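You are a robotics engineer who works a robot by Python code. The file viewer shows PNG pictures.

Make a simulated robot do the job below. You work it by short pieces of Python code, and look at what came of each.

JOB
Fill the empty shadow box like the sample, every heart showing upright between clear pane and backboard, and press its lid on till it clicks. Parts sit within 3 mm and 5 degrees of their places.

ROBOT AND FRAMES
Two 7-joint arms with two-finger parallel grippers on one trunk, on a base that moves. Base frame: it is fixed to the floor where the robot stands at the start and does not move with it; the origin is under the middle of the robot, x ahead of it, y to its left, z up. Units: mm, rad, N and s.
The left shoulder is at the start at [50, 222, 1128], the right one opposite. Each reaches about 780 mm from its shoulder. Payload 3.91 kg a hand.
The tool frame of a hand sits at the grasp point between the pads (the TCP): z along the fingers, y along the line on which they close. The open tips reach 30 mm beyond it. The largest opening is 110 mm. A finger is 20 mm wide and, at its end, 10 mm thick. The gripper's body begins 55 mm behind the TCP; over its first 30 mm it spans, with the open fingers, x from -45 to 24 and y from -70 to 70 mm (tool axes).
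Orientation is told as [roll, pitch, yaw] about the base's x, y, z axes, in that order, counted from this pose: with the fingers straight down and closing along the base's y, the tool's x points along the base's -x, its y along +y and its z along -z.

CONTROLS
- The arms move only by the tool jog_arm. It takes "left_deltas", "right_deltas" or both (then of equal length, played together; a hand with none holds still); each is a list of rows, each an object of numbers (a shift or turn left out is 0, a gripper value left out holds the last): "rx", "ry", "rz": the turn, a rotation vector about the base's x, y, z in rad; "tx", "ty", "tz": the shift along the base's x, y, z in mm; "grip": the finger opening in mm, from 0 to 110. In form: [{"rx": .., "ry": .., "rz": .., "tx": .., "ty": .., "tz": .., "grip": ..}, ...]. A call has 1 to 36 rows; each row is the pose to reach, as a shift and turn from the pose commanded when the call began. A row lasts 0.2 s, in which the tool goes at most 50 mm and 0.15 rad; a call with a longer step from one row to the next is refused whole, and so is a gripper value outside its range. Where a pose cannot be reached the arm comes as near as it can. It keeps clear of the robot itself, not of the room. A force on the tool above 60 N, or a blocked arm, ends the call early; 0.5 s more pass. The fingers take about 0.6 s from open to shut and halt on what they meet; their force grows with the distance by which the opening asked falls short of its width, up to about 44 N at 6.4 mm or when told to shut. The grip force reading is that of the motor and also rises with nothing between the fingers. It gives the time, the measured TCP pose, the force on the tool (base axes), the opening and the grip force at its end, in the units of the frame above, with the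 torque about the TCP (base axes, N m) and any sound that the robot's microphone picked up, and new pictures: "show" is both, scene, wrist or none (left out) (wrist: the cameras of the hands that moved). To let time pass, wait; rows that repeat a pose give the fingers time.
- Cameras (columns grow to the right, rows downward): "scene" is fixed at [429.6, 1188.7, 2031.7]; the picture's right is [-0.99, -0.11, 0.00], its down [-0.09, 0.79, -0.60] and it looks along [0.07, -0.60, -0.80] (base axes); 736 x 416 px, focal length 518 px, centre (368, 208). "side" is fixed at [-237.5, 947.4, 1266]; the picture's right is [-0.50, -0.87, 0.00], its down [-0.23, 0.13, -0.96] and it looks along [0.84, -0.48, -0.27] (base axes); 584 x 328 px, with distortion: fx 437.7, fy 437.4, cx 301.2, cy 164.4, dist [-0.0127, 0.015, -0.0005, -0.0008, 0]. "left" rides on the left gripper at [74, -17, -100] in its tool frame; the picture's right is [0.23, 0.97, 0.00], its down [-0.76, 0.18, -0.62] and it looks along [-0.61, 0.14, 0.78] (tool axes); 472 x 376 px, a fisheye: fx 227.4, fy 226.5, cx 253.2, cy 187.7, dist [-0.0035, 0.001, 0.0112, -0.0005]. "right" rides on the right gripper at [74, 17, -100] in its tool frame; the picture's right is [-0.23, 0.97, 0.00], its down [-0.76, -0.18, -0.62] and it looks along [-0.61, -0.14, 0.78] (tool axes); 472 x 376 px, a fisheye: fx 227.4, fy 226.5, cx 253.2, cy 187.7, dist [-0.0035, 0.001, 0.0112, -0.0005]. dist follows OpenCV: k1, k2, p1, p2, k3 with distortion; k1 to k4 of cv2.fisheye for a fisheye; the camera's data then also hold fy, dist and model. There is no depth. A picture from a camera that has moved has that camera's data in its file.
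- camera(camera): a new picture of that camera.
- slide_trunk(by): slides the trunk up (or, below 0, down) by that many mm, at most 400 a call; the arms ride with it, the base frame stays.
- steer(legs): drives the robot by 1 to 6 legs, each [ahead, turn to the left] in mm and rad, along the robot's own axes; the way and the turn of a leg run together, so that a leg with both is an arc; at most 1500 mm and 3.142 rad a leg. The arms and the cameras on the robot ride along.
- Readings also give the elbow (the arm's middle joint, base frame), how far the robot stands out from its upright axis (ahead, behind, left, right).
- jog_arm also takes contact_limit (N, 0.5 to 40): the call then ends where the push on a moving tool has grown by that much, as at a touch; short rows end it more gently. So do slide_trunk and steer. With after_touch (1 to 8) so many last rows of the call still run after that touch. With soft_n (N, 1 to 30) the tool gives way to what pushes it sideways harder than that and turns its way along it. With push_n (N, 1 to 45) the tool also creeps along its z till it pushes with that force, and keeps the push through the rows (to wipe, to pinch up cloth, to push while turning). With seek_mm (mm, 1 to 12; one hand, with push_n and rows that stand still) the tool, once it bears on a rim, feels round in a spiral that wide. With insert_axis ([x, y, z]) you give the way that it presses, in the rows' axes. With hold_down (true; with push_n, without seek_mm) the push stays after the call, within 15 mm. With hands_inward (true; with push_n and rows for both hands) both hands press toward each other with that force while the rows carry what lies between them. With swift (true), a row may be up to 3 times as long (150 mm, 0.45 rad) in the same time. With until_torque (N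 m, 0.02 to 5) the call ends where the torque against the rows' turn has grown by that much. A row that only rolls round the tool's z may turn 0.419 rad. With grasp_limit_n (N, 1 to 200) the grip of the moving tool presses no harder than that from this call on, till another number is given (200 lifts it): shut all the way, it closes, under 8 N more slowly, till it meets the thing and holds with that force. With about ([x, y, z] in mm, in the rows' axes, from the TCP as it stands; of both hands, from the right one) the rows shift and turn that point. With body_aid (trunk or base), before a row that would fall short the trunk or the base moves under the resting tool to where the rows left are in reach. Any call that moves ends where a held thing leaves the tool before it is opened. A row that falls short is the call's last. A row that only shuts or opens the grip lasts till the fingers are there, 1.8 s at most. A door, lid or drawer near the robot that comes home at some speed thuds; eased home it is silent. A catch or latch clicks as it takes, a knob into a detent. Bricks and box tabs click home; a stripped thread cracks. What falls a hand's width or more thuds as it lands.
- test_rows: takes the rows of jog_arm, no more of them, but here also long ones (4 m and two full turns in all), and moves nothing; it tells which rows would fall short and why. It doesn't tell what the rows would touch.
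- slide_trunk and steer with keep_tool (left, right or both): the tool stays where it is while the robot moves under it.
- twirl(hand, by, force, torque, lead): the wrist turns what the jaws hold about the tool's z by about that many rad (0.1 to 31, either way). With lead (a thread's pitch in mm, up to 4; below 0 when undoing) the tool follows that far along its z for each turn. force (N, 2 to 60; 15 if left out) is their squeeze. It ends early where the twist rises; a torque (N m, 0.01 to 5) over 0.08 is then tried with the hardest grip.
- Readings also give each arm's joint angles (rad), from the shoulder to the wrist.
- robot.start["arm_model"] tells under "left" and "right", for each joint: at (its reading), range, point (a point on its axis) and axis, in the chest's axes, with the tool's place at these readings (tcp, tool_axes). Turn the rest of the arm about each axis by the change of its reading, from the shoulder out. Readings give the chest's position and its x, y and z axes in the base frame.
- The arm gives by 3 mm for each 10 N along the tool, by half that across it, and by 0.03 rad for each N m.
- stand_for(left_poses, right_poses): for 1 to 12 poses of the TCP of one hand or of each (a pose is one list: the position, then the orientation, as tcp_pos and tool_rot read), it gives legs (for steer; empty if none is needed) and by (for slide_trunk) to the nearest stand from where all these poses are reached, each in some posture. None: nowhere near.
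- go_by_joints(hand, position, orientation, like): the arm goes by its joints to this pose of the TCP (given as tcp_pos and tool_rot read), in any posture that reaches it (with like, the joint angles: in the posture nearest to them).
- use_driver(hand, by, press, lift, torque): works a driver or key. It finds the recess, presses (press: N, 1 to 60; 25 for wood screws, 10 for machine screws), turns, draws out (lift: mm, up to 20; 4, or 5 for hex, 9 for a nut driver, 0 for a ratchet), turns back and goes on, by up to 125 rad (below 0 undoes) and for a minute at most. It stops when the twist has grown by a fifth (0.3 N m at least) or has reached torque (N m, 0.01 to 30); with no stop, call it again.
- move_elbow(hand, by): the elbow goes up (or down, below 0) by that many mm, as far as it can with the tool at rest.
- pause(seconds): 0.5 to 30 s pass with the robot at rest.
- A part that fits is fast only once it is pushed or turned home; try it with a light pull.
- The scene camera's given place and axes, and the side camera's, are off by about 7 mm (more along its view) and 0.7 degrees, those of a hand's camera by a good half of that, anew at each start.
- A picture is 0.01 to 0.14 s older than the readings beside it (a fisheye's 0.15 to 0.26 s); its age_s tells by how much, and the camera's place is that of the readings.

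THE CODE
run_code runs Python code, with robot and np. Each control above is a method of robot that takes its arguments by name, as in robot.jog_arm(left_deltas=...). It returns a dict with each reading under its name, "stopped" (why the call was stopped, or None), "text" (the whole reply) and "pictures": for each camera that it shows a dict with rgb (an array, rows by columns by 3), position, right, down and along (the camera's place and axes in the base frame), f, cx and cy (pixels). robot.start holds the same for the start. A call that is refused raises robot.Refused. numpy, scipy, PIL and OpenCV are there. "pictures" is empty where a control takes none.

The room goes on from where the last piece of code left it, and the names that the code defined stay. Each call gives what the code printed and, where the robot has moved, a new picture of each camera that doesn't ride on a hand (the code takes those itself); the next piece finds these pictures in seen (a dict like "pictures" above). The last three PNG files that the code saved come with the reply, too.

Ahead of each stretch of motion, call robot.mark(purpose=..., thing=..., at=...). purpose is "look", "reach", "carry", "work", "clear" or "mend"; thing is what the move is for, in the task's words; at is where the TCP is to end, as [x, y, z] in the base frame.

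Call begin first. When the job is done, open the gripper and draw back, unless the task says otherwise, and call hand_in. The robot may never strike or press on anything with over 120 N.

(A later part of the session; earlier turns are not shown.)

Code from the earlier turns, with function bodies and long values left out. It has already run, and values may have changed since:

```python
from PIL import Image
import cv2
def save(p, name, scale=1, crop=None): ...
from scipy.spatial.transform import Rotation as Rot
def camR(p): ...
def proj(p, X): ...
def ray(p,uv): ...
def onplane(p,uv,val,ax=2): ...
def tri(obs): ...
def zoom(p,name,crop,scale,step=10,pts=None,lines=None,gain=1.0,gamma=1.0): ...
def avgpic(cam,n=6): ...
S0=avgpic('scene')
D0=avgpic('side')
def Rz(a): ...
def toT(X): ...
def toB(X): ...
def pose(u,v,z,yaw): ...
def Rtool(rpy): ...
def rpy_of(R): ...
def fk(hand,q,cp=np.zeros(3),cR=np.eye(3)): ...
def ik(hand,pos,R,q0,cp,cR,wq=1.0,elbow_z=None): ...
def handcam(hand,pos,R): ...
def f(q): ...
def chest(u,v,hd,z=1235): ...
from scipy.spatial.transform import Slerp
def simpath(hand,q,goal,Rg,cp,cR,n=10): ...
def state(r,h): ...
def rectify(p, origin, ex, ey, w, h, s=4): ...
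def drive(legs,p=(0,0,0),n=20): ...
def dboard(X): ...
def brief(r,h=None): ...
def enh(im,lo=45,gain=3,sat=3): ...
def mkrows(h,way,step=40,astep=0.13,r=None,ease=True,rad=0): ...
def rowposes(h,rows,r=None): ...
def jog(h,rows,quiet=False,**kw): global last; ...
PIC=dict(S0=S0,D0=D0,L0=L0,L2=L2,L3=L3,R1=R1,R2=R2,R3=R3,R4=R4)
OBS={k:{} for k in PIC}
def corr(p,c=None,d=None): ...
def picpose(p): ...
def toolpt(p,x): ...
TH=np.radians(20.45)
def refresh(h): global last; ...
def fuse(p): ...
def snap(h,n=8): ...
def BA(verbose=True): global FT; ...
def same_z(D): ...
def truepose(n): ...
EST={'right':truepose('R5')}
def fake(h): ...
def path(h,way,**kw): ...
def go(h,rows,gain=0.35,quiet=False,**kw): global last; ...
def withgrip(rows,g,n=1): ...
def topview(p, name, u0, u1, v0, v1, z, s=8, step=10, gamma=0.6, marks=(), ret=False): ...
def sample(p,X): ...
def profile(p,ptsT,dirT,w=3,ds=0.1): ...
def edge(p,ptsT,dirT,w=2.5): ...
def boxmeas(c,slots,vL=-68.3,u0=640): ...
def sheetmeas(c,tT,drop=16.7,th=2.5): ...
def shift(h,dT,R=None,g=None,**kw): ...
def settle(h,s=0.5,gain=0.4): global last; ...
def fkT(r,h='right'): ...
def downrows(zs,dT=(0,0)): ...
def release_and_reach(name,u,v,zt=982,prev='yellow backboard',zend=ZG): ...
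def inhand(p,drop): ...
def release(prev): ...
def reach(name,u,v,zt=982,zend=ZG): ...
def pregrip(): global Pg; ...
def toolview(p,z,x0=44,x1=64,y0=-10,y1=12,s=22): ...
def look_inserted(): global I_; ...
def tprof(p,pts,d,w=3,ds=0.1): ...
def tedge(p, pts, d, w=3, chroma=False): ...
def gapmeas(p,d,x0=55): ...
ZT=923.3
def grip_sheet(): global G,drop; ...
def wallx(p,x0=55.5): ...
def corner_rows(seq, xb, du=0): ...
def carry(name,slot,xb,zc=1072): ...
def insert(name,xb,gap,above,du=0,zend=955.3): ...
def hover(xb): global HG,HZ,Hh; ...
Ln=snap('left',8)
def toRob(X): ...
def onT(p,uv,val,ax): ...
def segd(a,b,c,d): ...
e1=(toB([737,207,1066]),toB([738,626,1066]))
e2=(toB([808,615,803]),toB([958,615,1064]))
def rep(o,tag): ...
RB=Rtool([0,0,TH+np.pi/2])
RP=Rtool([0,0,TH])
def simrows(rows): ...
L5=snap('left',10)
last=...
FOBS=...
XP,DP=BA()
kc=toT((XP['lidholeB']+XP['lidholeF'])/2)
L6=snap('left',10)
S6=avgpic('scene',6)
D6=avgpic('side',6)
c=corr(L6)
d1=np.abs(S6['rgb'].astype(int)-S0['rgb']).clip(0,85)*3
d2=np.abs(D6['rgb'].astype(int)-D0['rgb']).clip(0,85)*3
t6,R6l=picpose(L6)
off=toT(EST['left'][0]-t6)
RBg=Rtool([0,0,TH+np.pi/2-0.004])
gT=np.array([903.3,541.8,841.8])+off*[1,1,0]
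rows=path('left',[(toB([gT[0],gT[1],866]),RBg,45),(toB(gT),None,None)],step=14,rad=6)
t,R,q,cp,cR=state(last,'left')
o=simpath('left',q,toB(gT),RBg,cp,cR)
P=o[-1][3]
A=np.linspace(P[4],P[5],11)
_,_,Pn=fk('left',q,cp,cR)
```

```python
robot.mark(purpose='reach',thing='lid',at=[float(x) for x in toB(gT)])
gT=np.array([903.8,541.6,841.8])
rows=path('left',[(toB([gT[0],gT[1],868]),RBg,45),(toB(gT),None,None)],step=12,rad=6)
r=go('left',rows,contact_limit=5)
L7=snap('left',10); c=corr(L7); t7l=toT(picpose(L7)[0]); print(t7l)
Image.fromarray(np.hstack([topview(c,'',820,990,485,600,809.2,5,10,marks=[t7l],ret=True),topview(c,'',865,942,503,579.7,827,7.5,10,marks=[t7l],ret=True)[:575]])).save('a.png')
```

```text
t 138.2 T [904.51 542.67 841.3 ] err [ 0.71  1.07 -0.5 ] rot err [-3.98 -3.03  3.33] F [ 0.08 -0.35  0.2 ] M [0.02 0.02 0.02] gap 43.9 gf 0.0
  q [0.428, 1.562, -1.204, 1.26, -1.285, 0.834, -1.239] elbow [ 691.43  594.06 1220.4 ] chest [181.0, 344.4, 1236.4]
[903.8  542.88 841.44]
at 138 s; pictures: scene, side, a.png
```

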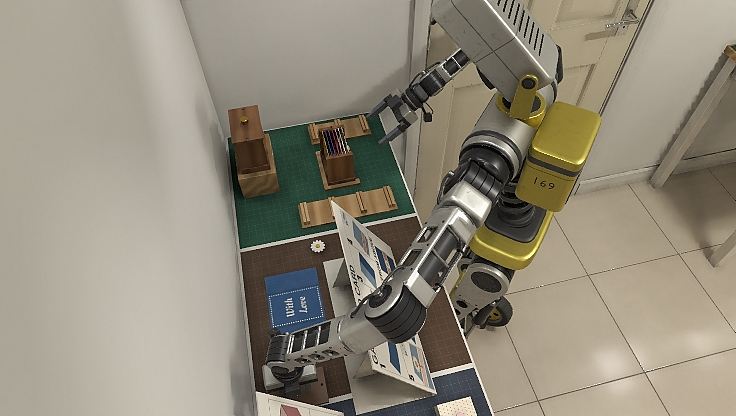

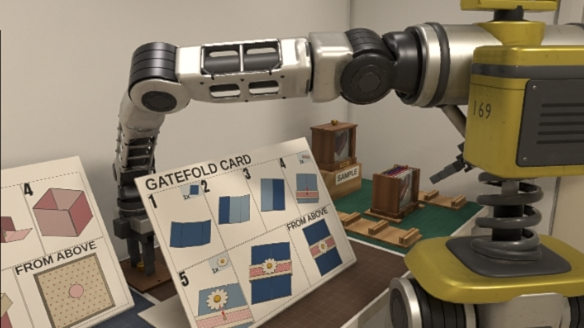

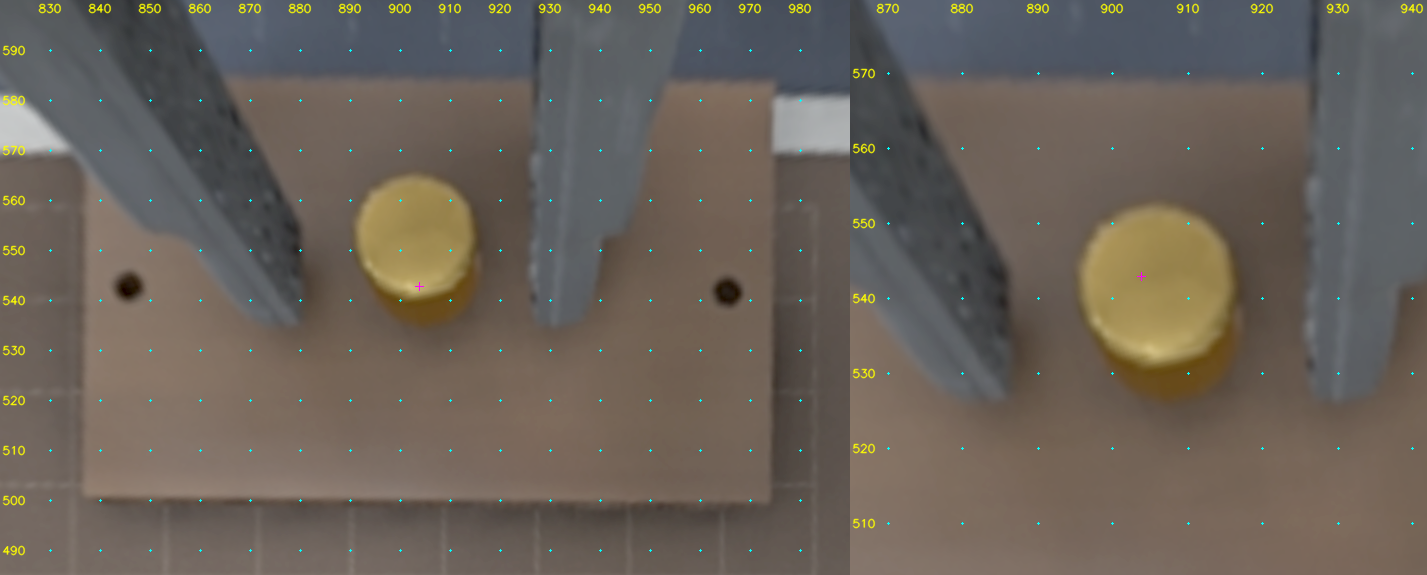

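```python
d=toB([0.8,-0.5,0])
r=go('left',[dict(tx=float(d[0]),ty=float(d[1])),dict(tx=float(d[0]),ty=float(d[1]),grip=0)])
L8=snap('left',10); c=corr(L8); t8l=toT(picpose(L8)[0]); print(t8l,fkT(last,'left'))
topview(c,'a.png',820,990,485,600,809.2,6,10,marks=[t8l])
t=toT(EST['left'][0]); sl=Slerp([0,1],Rot.from_matrix([RB,RP]))
way=[(toB([t[0],t[1]-2,872]),None,None),(toB([893,500,960]),RB,None),(toB([885,380,1040]),sl(0.15).as_matrix(),None),(toB([855,130,1055]),sl(0.55).as_matrix(),None),(toB([690,-95,1025]),RP,None),(toB([669.6,-123.9,990]),RP,None)]
rowsC=path('left',way,step=40,rad=40); print(len(rowsC)); simrows(rowsC); print(robot.test_rows(left_deltas=rowsC)['text'])
```

```text
t 138.9 T [904.26 540.85 841.9 ] err [-0.59 -0.63  0.27] rot err [-2.58 -1.97  2.17] F [ 0.67 -0.78 -0.4 ] M [-0.02  0.03  0.02] gap 20.6 gf 44.3
  q [0.429, 1.56, -1.203, 1.257, -1.286, 0.836, -1.239] elbow [ 693.27  594.98 1217.4 ] chest [181.1, 344.4, 1236.4]
[903.98 540.83 842.34] [904.69 540.74 841.15]
23
[904. 539. 861.] [ 0.44  1.61 -1.19  1.31 -1.29  0.87 -1.22] 0.0 [ 688.  600. 1233.] fore 96 hand b1 104 b2 48 umax 979
[901. 527. 898.] [ 0.47  1.69 -1.14  1.42 -1.32  0.93 -1.15] 0.0 [ 680.  607. 1256.] fore 116 hand b1 89 b2 48 umax 976
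[897. 511. 933.] [ 0.49  1.76 -1.09  1.53 -1.34  1.   -1.07] 0.0 [ 672.  611. 1275.] fore 136 hand b1 84 b2 60 umax 972
[893. 489. 963.] [ 0.51  1.79 -1.01  1.61 -1.37  1.09 -1.01] 0.0 [ 668.  613. 1284.] fore 153 hand b1 80 b2 83 umax 969
[890. 459. 987.] [ 0.54  1.78 -0.92  1.67 -1.42  1.19 -0.97] 0.0 [ 669.  613. 1282.] fore 166 hand b1 76 b2 117 umax 969
[ 888.  427. 1009.] [ 0.57  1.73 -0.82  1.71 -1.47  1.31 -0.93] 0.0 [ 676.  609. 1270.] fore 174 hand b1 73 b2 155 umax 969
[ 886.  393. 1028.] [ 0.63  1.64 -0.73  1.74 -1.54  1.46 -0.9 ] 0.0 [ 687.  601. 1250.] fore 174 hand b1 72 b2 194 umax 968
[ 882.  358. 1040.] [ 0.7   1.51 -0.69  1.75 -1.61  1.6  -0.89] 0.0 [ 703.  584. 1223.] fore 159 hand b1 72 b2 234 umax 967
[ 878.  319. 1044.] [ 0.79  1.37 -0.69  1.75 -1.69  1.7  -0.9 ] 0.0 [ 720.  558. 1198.] fore 133 hand b1 70 b2 262 umax 964
[ 873.  280. 1046.] [ 0.87  1.24 -0.71  1.73 -1.75  1.79 -0.93] 0.0 [ 735.  527. 1178.] fore 112 hand b1 68 b2 291 umax 960
[ 868.  242. 1048.] [ 0.95  1.11 -0.75  1.7  -1.8   1.84 -0.96] 0.0 [ 748.  493. 1165.] fore 99 hand b1 67 b2 322 umax 956
[ 864.  203. 1051.] [ 1.03  0.99 -0.8   1.64 -1.85  1.88 -1.01] 0.0 [ 757.  458. 1157.] fore 94 hand b1 66 b2 354 umax 950
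[ 859.  164. 1053.] [ 1.09  0.87 -0.84  1.57 -1.89  1.9  -1.07] 0.0 [ 763.  422. 1155.] fore 92 hand b1 67 b2 388 umax 944
[ 848.  128. 1053.] [ 1.14  0.77 -0.88  1.52 -1.92  1.91 -1.12] 0.0 [ 765.  389. 1153.] fore 91 hand b1 72 b2 421 umax 930
[ 829.   95. 1050.] [ 1.16  0.68 -0.92  1.49 -1.94  1.91 -1.15] 0.0 [ 763.  361. 1151.] fore 89 hand b1 81 b2 454 umax 908
[ 806.   63. 1046.] [ 1.18  0.59 -0.96  1.47 -1.95  1.9  -1.18] 0.0 [ 758.  334. 1149.] fore 86 hand b1 95 b2 487 umax 881
[ 783.   32. 1042.] [ 1.2   0.49 -0.99  1.43 -1.97  1.89 -1.22] 0.0 [ 751.  306. 1148.] fore 84 hand b1 111 b2 521 umax 853
[ 760.    0. 1038.] [ 1.22  0.39 -1.03  1.37 -1.99  1.87 -1.27] 0.0 [ 741.  278. 1149.] fore 84 hand b1 132 b2 556 umax 825
[ 737.  -31. 1034.] [ 1.24  0.29 -1.07  1.29 -2.    1.85 -1.34] 0.0 [ 728.  248. 1152.] fore 87 hand b1 160 b2 591 umax 796
[ 714.  -63. 1029.] [ 1.27  0.18 -1.1   1.18 -2.02  1.82 -1.42] 0.0 [ 711.  219. 1157.] fore 95 hand b1 192 b2 628 umax 766
[ 693.  -92. 1019.] [ 1.28  0.07 -1.13  1.05 -2.03  1.77 -1.51] 0.0 [ 690.  193. 1160.] fore 106 hand b1 224 b2 661 umax 738
[ 674. -117.  998.] [ 1.28 -0.04 -1.16  0.91 -2.06  1.7  -1.54] 0.0 [ 667.  170. 1159.] fore 123 hand b1 250 b2 687 umax 719
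[ 670. -124.  990.] [ 1.28 -0.08 -1.17  0.86 -2.07  1.68 -1.55] 0.0 [ 659.  164. 1159.] fore 129 hand b1 257 b2 694 umax 715
every row is in reach
at 139 s; pictures: scene, side, a.png
```

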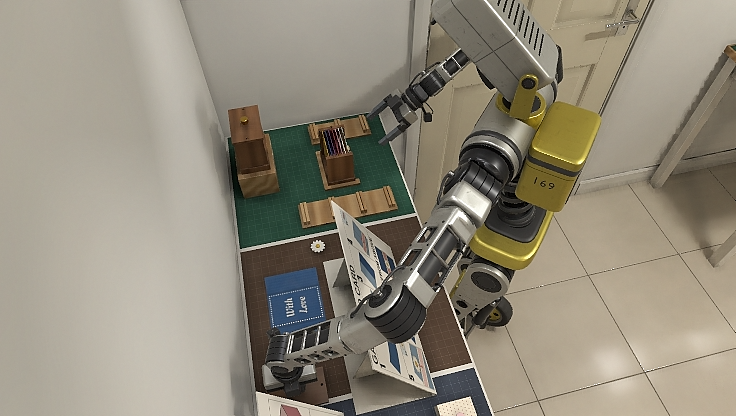

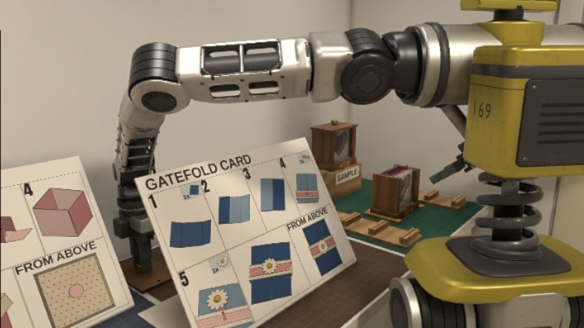

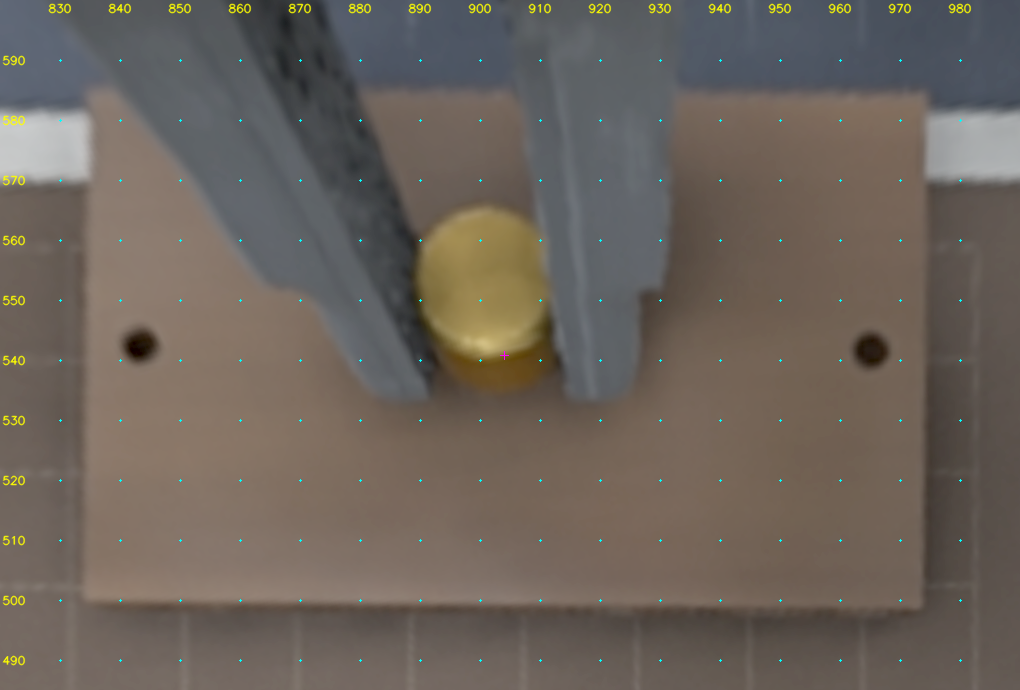

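```python
def simsum(rows,q=None):
    t,R,q0_,cp,cR=state(last,'left'); q=q0_ if q is None else q; out=[]
    for p,R in rowposes('left',rows,fake('left')):
        q,e,er,P=ik('left',p,R,q,cp,cR,3); out.append([round(min(segd(P[3],P[5],*e1),segd(P[4],P[5],*e1),segd(P[1],P[3],*e1))),round(q[5],2),round(e,1)])
    o=np.array(out); print(len(rows),o[:,0].astype(int).tolist(),'q6max',o[:,1].max(),'err',o[:,2].max(),q,toT(P[3]))
t=toT(EST['left'][0]); S=lambda a: sl(a).as_matrix()
V={}
V['high']=[(toB([t[0],t[1]-2,872]),None,None),(toB([893,505,1000]),RB,None),(toB([885,440,1110]),S(0.1),None),(toB([840,140,1120]),S(0.55),None),(toB([690,-95,1080]),RP,None),(toB([669.6,-123.9,990]),RP,None)]
V['low']=[(toB([t[0],t[1]-2,872]),None,None),(toB([895,490,910]),RB,None),(toB([890,150,930]),S(0.3),None),(toB([820,60,1020]),S(0.6),None),(toB([690,-95,1025]),RP,None),(toB([669.6,-123.9,990]),RP,None)]
V['earlyturn']=[(toB([t[0],t[1]-2,872]),None,None),(toB([893,500,960]),RB,None),(toB([890,440,1090]),S(0.6),None),(toB([860,140,1100]),RP,None),(toB([690,-95,1060]),RP,None),(toB([669.6,-123.9,990]),RP,None)]
V['over']=[(toB([t[0],t[1]-2,872]),None,None),(toB([893,505,1000]),RB,None),(toB([880,460,1140]),S(0.1),None),(toB([790,190,1160]),S(0.55),None),(toB([690,-70,1100]),RP,None),(toB([669.6,-123.9,990]),RP,None)]
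for k,w in V.items():
    print(k); rows=path('left',w,step=40,rad=40); simsum(rows); print(robot.test_rows(left_deltas=rows)['text'])
```

```text
high
26 [96, 118, 140, 163, 186, 208, 227, 234, 214, 159, 126, 120, 123, 126, 128, 128, 126, 124, 123, 123, 126, 132, 136, 133, 131, 132] q6max 2.01 err 0.0 [ 1.31 -0.06 -1.25  0.86 -1.99  1.65 -1.53] [ 662.56  164.42 1166.24]
every row is in reach
low
22 [96, 110, 117, 116, 111, 104, 96, 87, 78, 71, 68, 71, 78, 85, 91, 94, 94, 97, 104, 114, 127, 133] q6max 1.78 err 0.0 [ 1.32 -0.06 -1.26  0.86 -1.98  1.64 -1.53] [ 663.25  164.51 1167.8 ]
every row is in reach
earlyturn
29 [96, 116, 136, 153, 166, 177, 187, 198, 207, 215, 217, 204, 168, 135, 116, 106, 107, 110, 110, 107, 102, 98, 96, 98, 103, 112, 119, 124, 127] q6max 2.01 err 0.0 [ 1.26 -0.09 -1.12  0.86 -2.13  1.7  -1.56] [ 655.53  163.23 1153.1 ]
every row is in reach
over
27 [96, 117, 139, 163, 187, 211, 235, 255, 263, 259, 263, 276, 285, 289, 288, 286, 283, 283, 281, 249, 248, 248, 248, 238, 222, 208, 203] q6max 1.6 err 155.0 [-1.15  2.57  1.    1.81 -1.31  0.92 -1.3 ] [ 755.11  332.33 1331.73]
every row is in reach
at 139 s; pictures: scene, side
```

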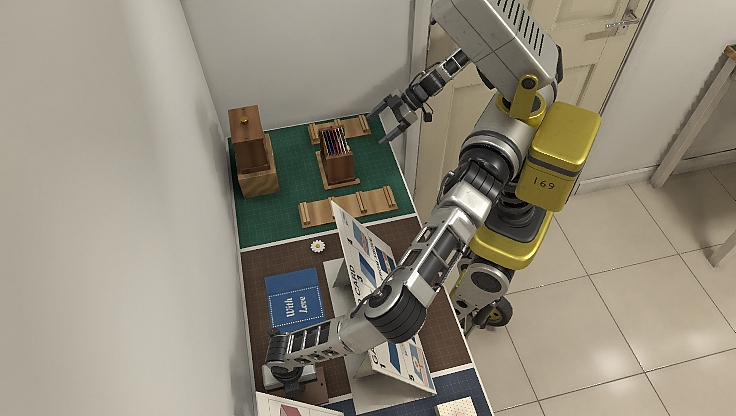

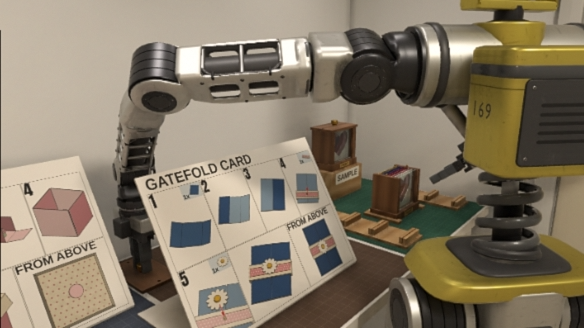

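```python
w=[(toB([t[0],t[1]-2,872]),None,None),(toB([893,500,965]),RB,None),(toB([885,400,1070]),S(0.12),None),(toB([870,290,1112]),S(0.3),None),(toB([835,135,1115]),S(0.55),None),(toB([700,-80,1080]),RP,None),(toB([669.6,-123.9,1010]),RP,None)]
rows=path('left',w,step=36,rad=40); b=rows[-1]; rows+=[dict(b,tz=b['tz']-k) for k in (10,17,21)]
simsum(rows); tr=robot.test_rows(left_deltas=rows)['text']; print(tr)
t_,R_,q,cp,cR=state(last,'left'); cl=[]
for p,R in rowposes('left',rows,fake('left')):
    q,e,er,P=ik('left',p,R,q,cp,cR,3); cl.append((min(segd(P[3],P[5],*e1),segd(P[1],P[3],*e1)),e))
cl=np.array(cl)
if tr=='every row is in reach' and cl[2:,0].min()>108 and cl[:,1].max()<1:
    robot.mark(purpose='carry',thing='lid',at=[float(x) for x in toB([669.6,-123.9,962])])
    r=go('left',rows)
    if not r['stopped']: settle('left')
    L9=snap('left',14); W2=snap('right',14)
    save(L9,'a.png',2.4); save(W2['rgb'][::-1,::-1],'b.png',2.4)
```

```text
30 [95, 113, 131, 149, 165, 180, 192, 196, 184, 155, 132, 119, 119, 121, 123, 124, 123, 122, 120, 119, 120, 122, 126, 129, 130, 135, 137, 134, 132, 131] q6max 2.01 err 0.0 [ 1.3  -0.07 -1.24  0.85 -2.    1.65 -1.53] [ 661.93  164.37 1164.75]
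every row is in reach
t 145.2 T [ 669.33 -123.22  988.3 ] err [-0.27  0.68 -0.7 ] rot err [ 1.98 -5.04  2.11] F [-0.01 -0.32 -0.9 ] M [-0.01 -0.01 -0.02] gap 20.6 gf 44.2
  q [1.41, -0.044, -1.473, 0.855, -1.763, 1.546, -1.497] elbow [ 671.5  166.8 1188.6] chest [180.2, 343.9, 1235.0]
settled [ 669.36 -123.13  988.4 ] F [ 0.49 -1.25 -1.1 ] q [1.412, -0.045, -1.473, 0.855, -1.763, 1.546, -1.497] [180.2, 343.9, 1235.0]
at 146 s; pictures: scene, side, a.png, b.png
```

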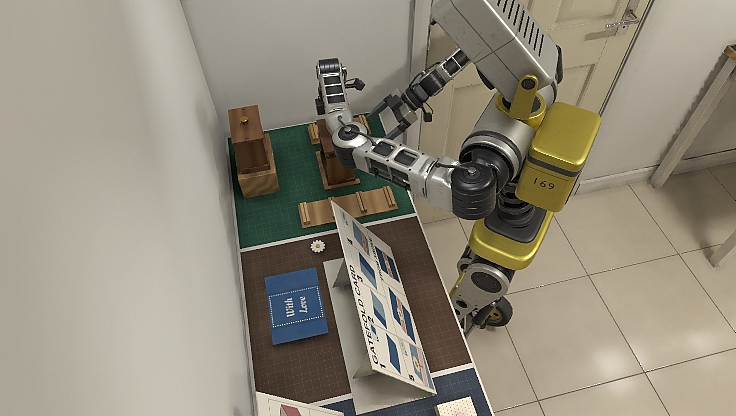

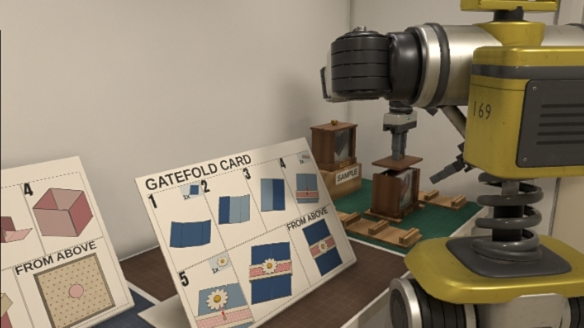

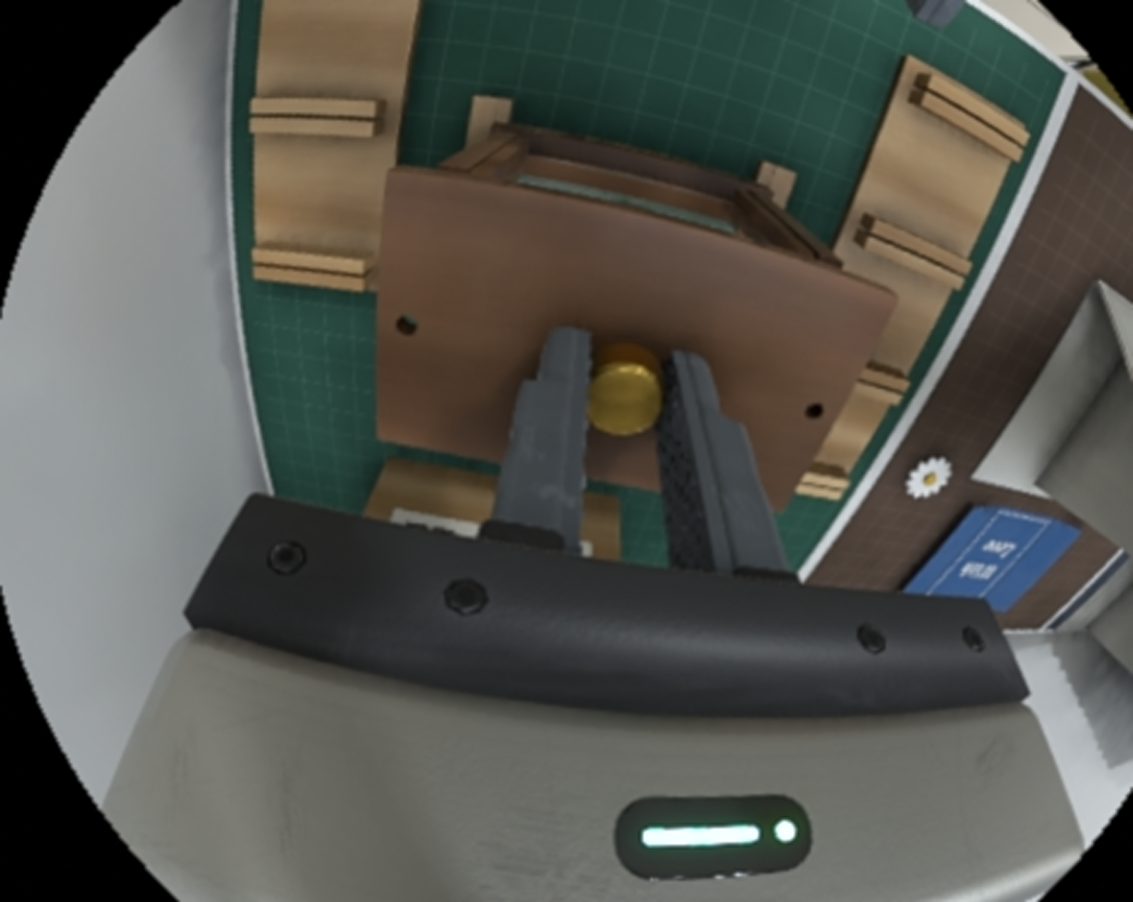

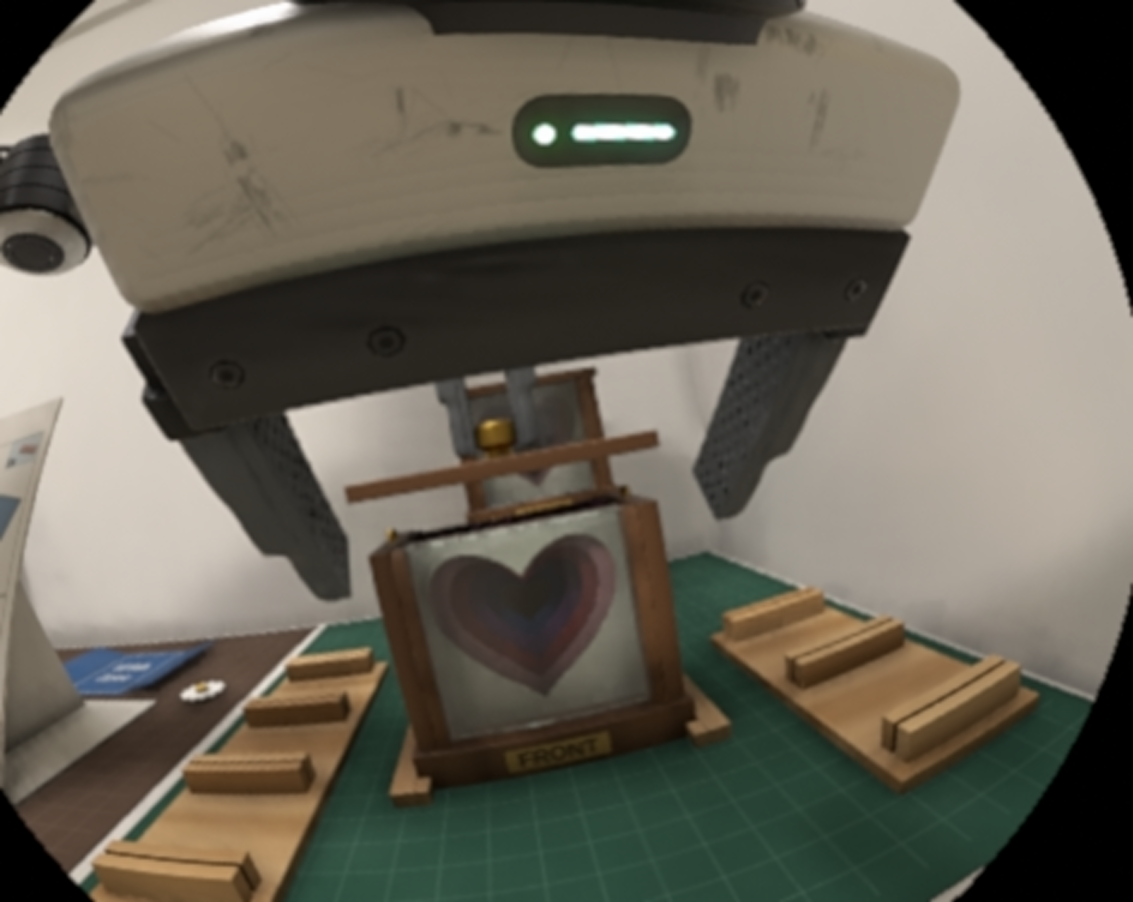

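```python
def frontview(p,u,v0,v1,z0,z1,s=8,step=10,gamma=0.65):
    im=rectify(p,toB([u,v1,z1]),toB([0,-1,0]),[0,0,-1],v1-v0,z1-z0,s); im=((im/255.)**gamma*255).astype(np.uint8).copy()
    T=lambda v,z:(int(round((v1-v)*s)),int(round((z1-z)*s)))
    for v in range(int(v0//step+1)*step,int(v1),step):
        cv2.putText(im,str(v),(T(v,0)[0]-14,12),0,0.38,(255,255,0),1,cv2.LINE_AA)
        for z in range(int(z0//step+1)*step,int(z1),step): cv2.circle(im,T(v,z),1,(0,255,255),-1)
    for z in range(int(z0//step+1)*step,int(z1),step): cv2.putText(im,str(z),(2,T(0,z)[1]+4),0,0.38,(255,255,0),1,cv2.LINE_AA)
    return im
cw=corr(W2); cl_=corr(L9); t9l=toT(picpose(L9)[0]); print(t9l,toT(cw['position']),toT(cl_['position']))
Image.fromarray(np.vstack([frontview(cw,u,-205,-40,905,968,7) for u in (628.5,669.6)])).save('a.png')
Image.fromarray(np.hstack([topview(cl_,'',612,722,-202,-46,t9l[2]-33,6,10,ret=True),topview(cl_,'',612,645,-202,-46,ZT,6,10,ret=True),topview(cl_,'',605,660,-202,-46,822.5,6,10,ret=True)])).save('b.png')
zoom(cl_,'c.png',(150,30,385,140),6,gamma=0.55)
```

```text
[ 669.23 -123.53  988.61] [ 394.09 -118.4   955.35] [ 597.77 -144.85 1086.31]
at 146 s; pictures: a.png, b.png, c.png
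```

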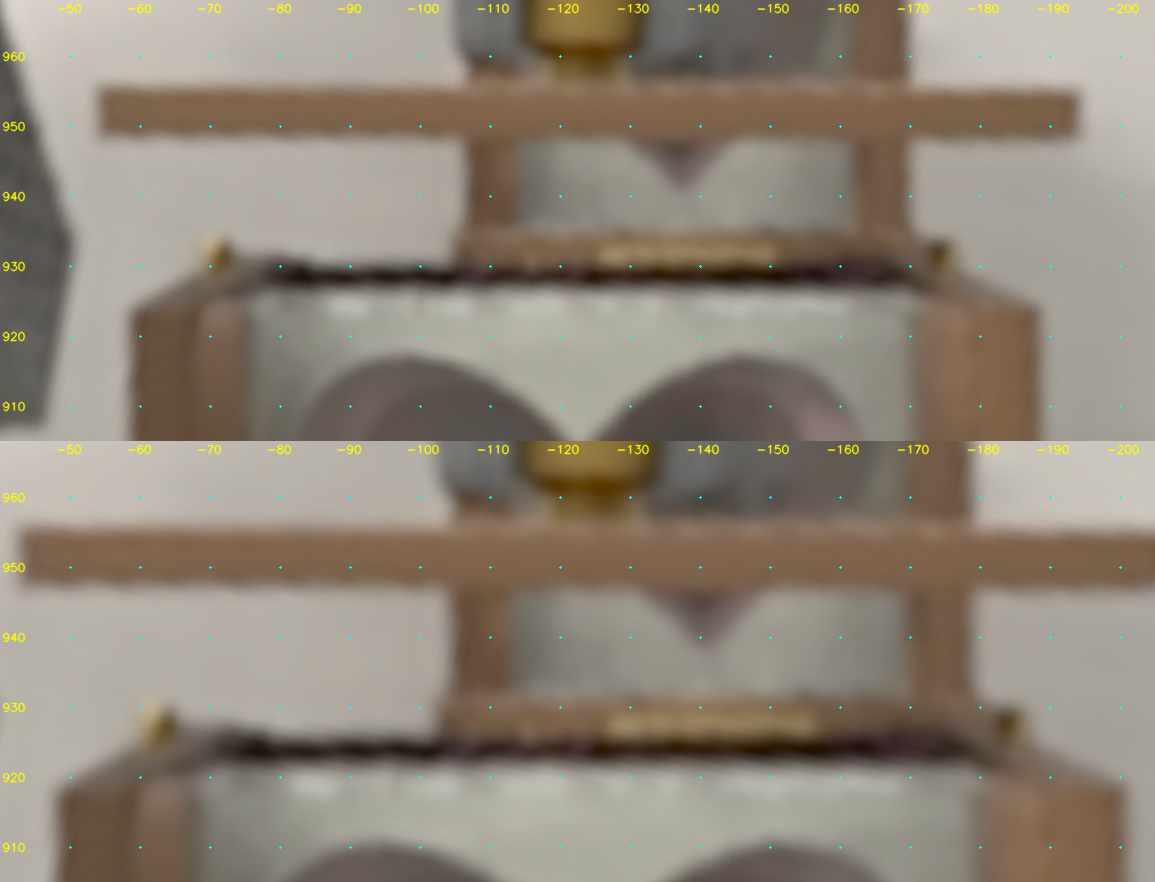

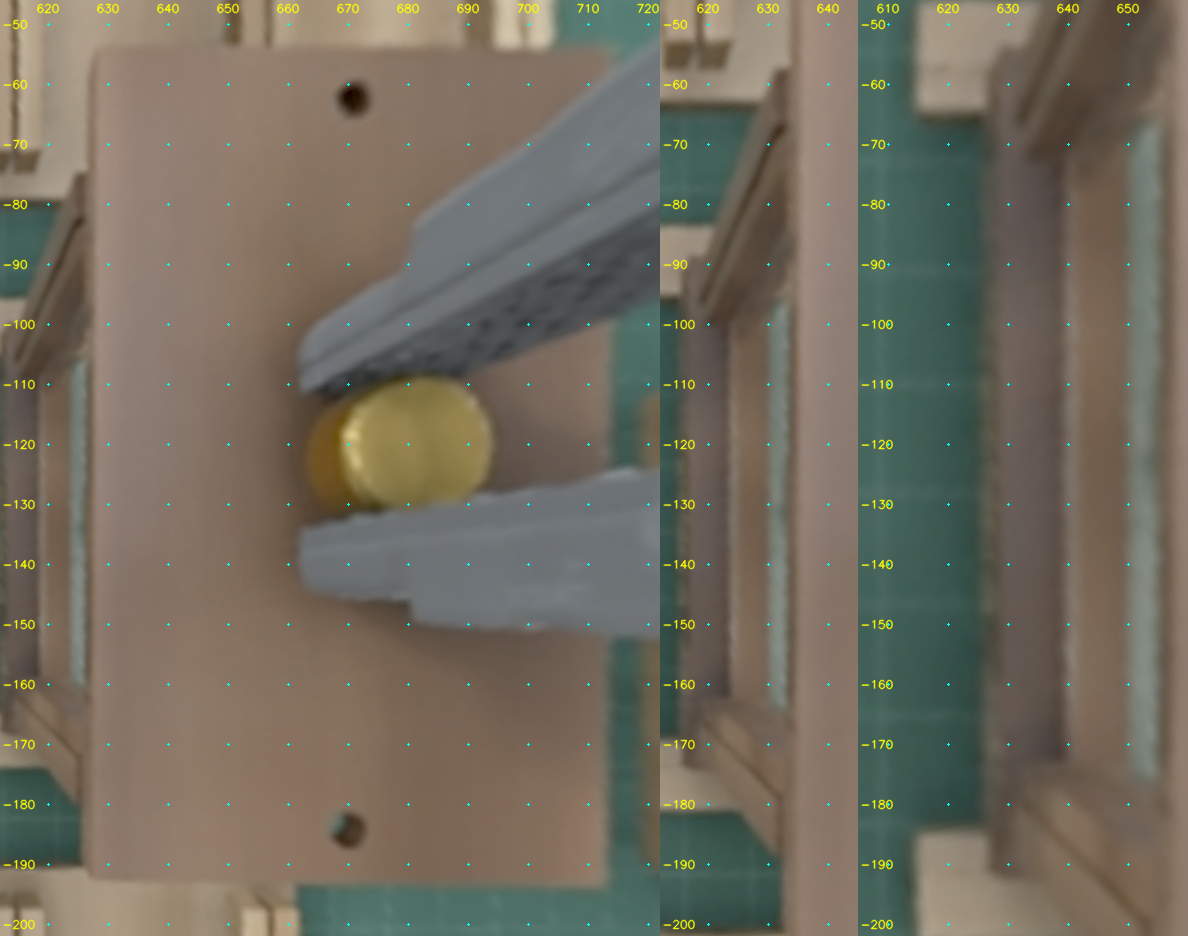

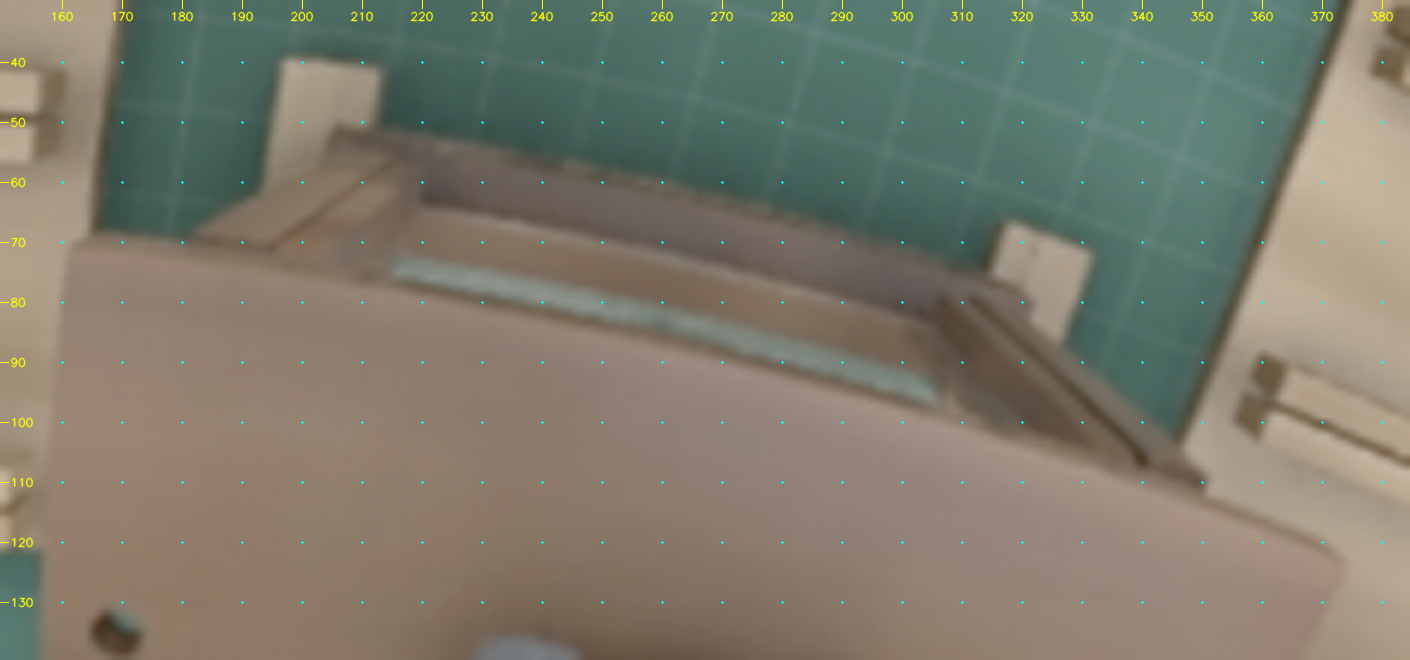

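```python
def lrows(seq):
    out=[]
    for du,dv,dz,rz in seq:
        d=toB([du,dv,dz]); out.append(dict(tx=float(d[0]),ty=float(d[1]),tz=float(d[2]),rz=float(rz)))
    return out
r=go('left',lrows([(0.2,0.1,-4,0.002),(0.4,0.2,-9,0.004),(0.4,0.2,-13,0.005),(0.4,0.2,-15,0.005),(0.4,0.2,-16,0.005)]),contact_limit=4)
if not r['stopped']: settle('left')
def lidlook():
    global Lk,Wk
    Lk=snap('left',14); Wk=snap('right',14); cw=corr(Wk); cl_=corr(Lk); t=toT(picpose(Lk)[0]); print(t,fkT(last,'left'))
    zl=t[2]-36.3
    a=-54.2+edge(cw,[(628,-54.2,zl+d) for d in(-1,0,1)],(0,1,0),3); b=-194+edge(cw,[(628,-194,zl+d) for d in(-1,0,1)],(0,1,0),3)
    c=-58+edge(cw,[(630.5,-58,z) for z in range(908,921,2)],(0,1,0),3); d=-189+edge(cw,[(630.5,-189,z) for z in range(908,921,2)],(0,1,0),3)
    print('lid',a,b,(a+b)/2,'box',c,d,(c+d)/2)
    Image.fromarray(np.vstack([frontview(cw,u,-205,-40,905,955,7) for u in (628.5,669.6)])).save('a.png')
    Image.fromarray(np.hstack([topview(cl_,'',612,722,-202,-46,t[2]-33,6,10,ret=True),topview(cl_,'',605,660,-202,-46,822.5,6,10,ret=True)])).save('b.png')
lidlook()
```

```text
t 147.2 T [ 670.15 -125.02  970.7 ] err [ 0.3  -1.77 -1.91] rot err [ 0.78 -1.97 -4.18] F [-0.51 -0.24 -0.5 ] M [ 0.    0.01 -0.02] gap 20.6 gf 44.0
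  q [1.386, -0.054, -1.487, 0.827, -1.773, 1.515, -1.511] elbow [ 667.95  163.   1181.1 ] chest [180.2, 343.9, 1235.0]
settled [ 669.26 -125.12  973.3 ] F [ 0.64  0.29 -1.7 ] q [1.386, -0.056, -1.487, 0.827, -1.773, 1.517, -1.511] [180.2, 344.0, 1235.0]
[ 669.95 -125.38  972.94] [ 668.44 -124.84  972.06]
lid -54.89476600392252 -194.8022727282789 -124.8485193661007 box -57.80540728494096 -189.1961223798739 -123.50076483240744
at 148 s; pictures: scene, side, a.png, b.png
```

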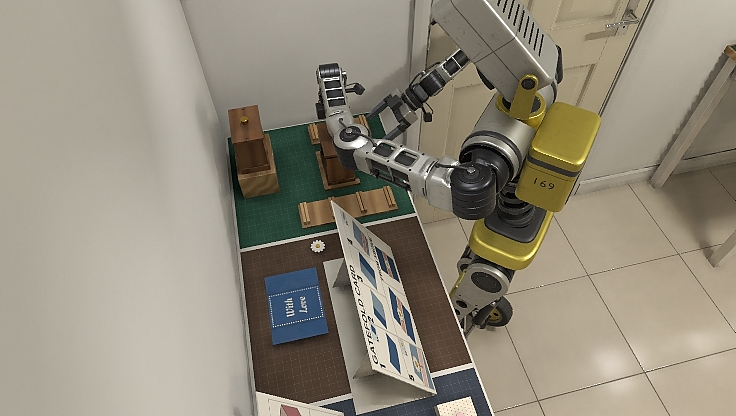

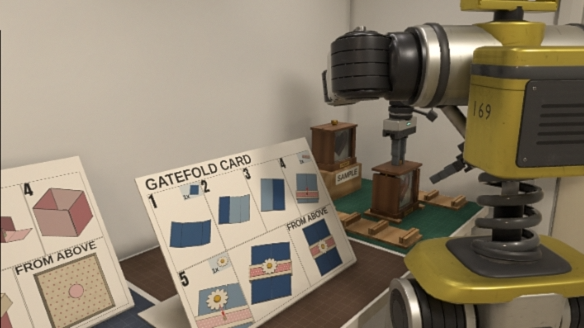

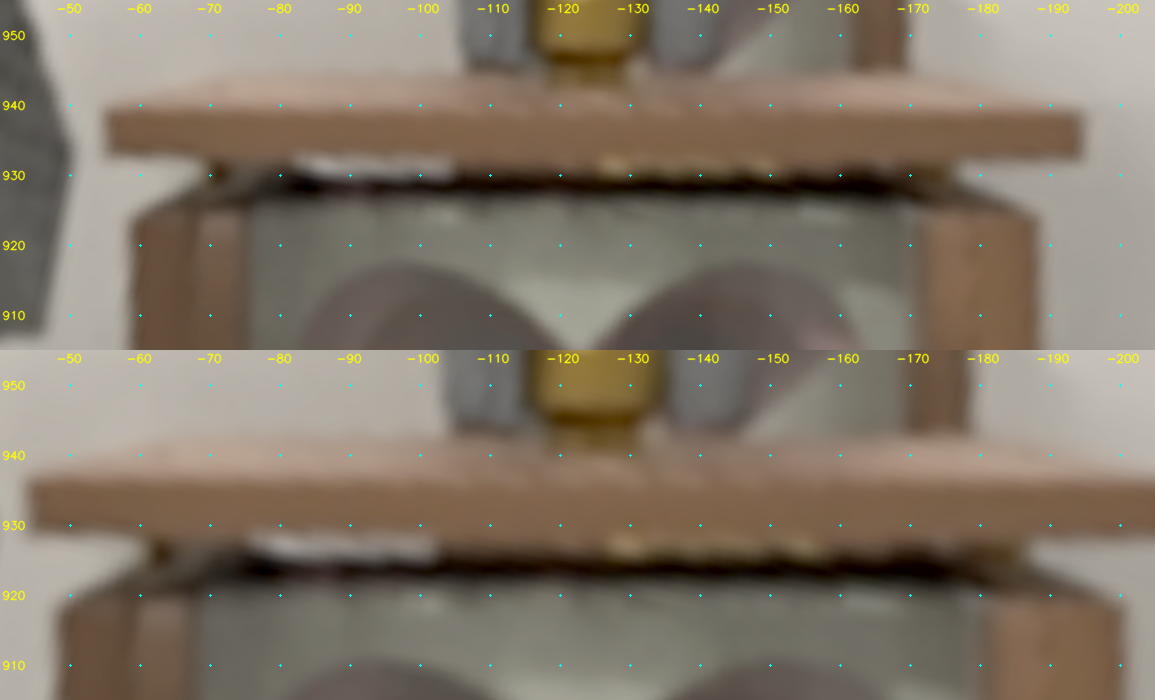

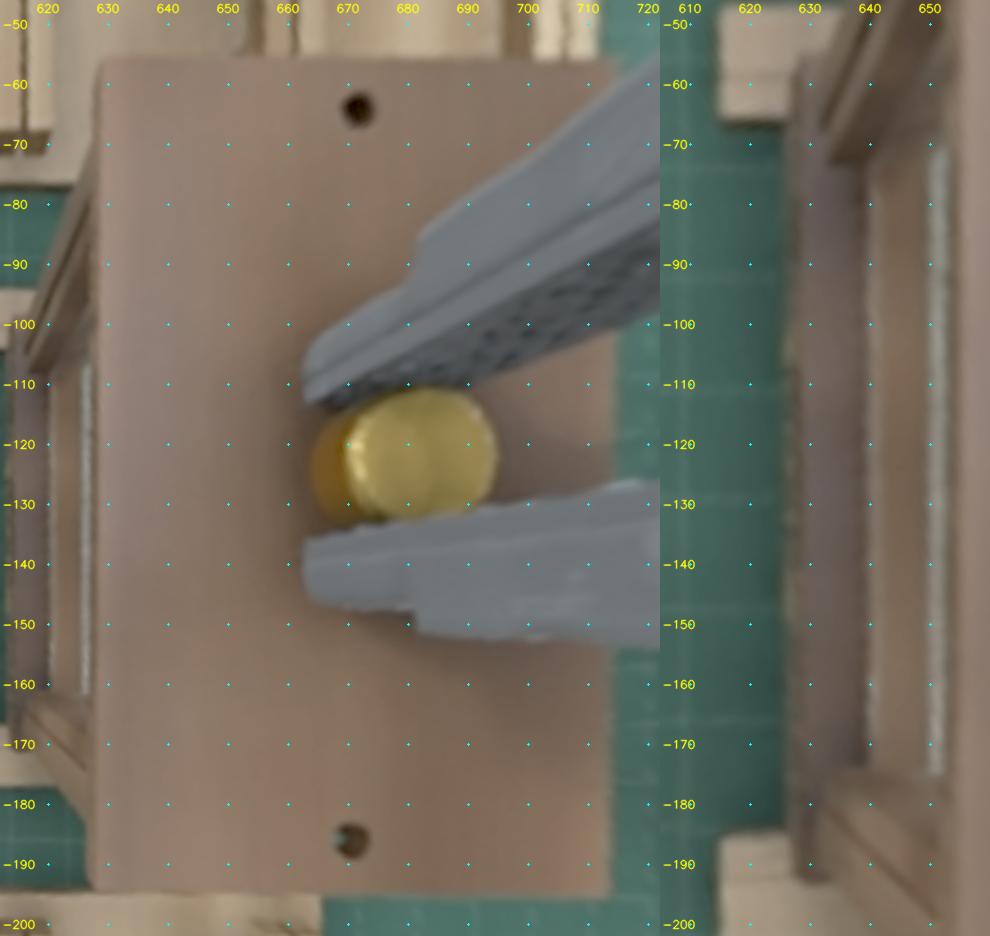

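```python
r=go('left',lrows([(0,1.4,-z,0.007) for z in (0.5,1.3,2.3,3.5,5,6.5,8,9.5,11,12.5,14)]),contact_limit=5)
lidlook()
```

```text
t 150.1 T [ 670.87 -122.52  965.4 ] err [1.2  0.45 6.91] rot err [-5.73  3.17 -0.65] F [ 0.13 -1.65  1.1 ] M [-0.03 -0.02 -0.02] gap 20.6 gf 43.9
  q [1.374, -0.044, -1.491, 0.841, -1.777, 1.503, -1.497] elbow [ 670.37  166.36 1179.2 ] chest [180.0, 343.9, 1234.9]
  !! stopped in row 9 (left hand): the force on the tool changed by as much as was asked; the commanded pose now lies on the row's line, as far along as the tool got
[ 669.99 -122.07  966.09] [ 669.2  -122.66  965.52]
lid -53.370826212039546 -192.88304099563544 -123.1269336038375 box -57.69015392931109 -189.12678796117538 -123.40847094524324
at 150 s; pictures: scene, side, a.png, b.png
```

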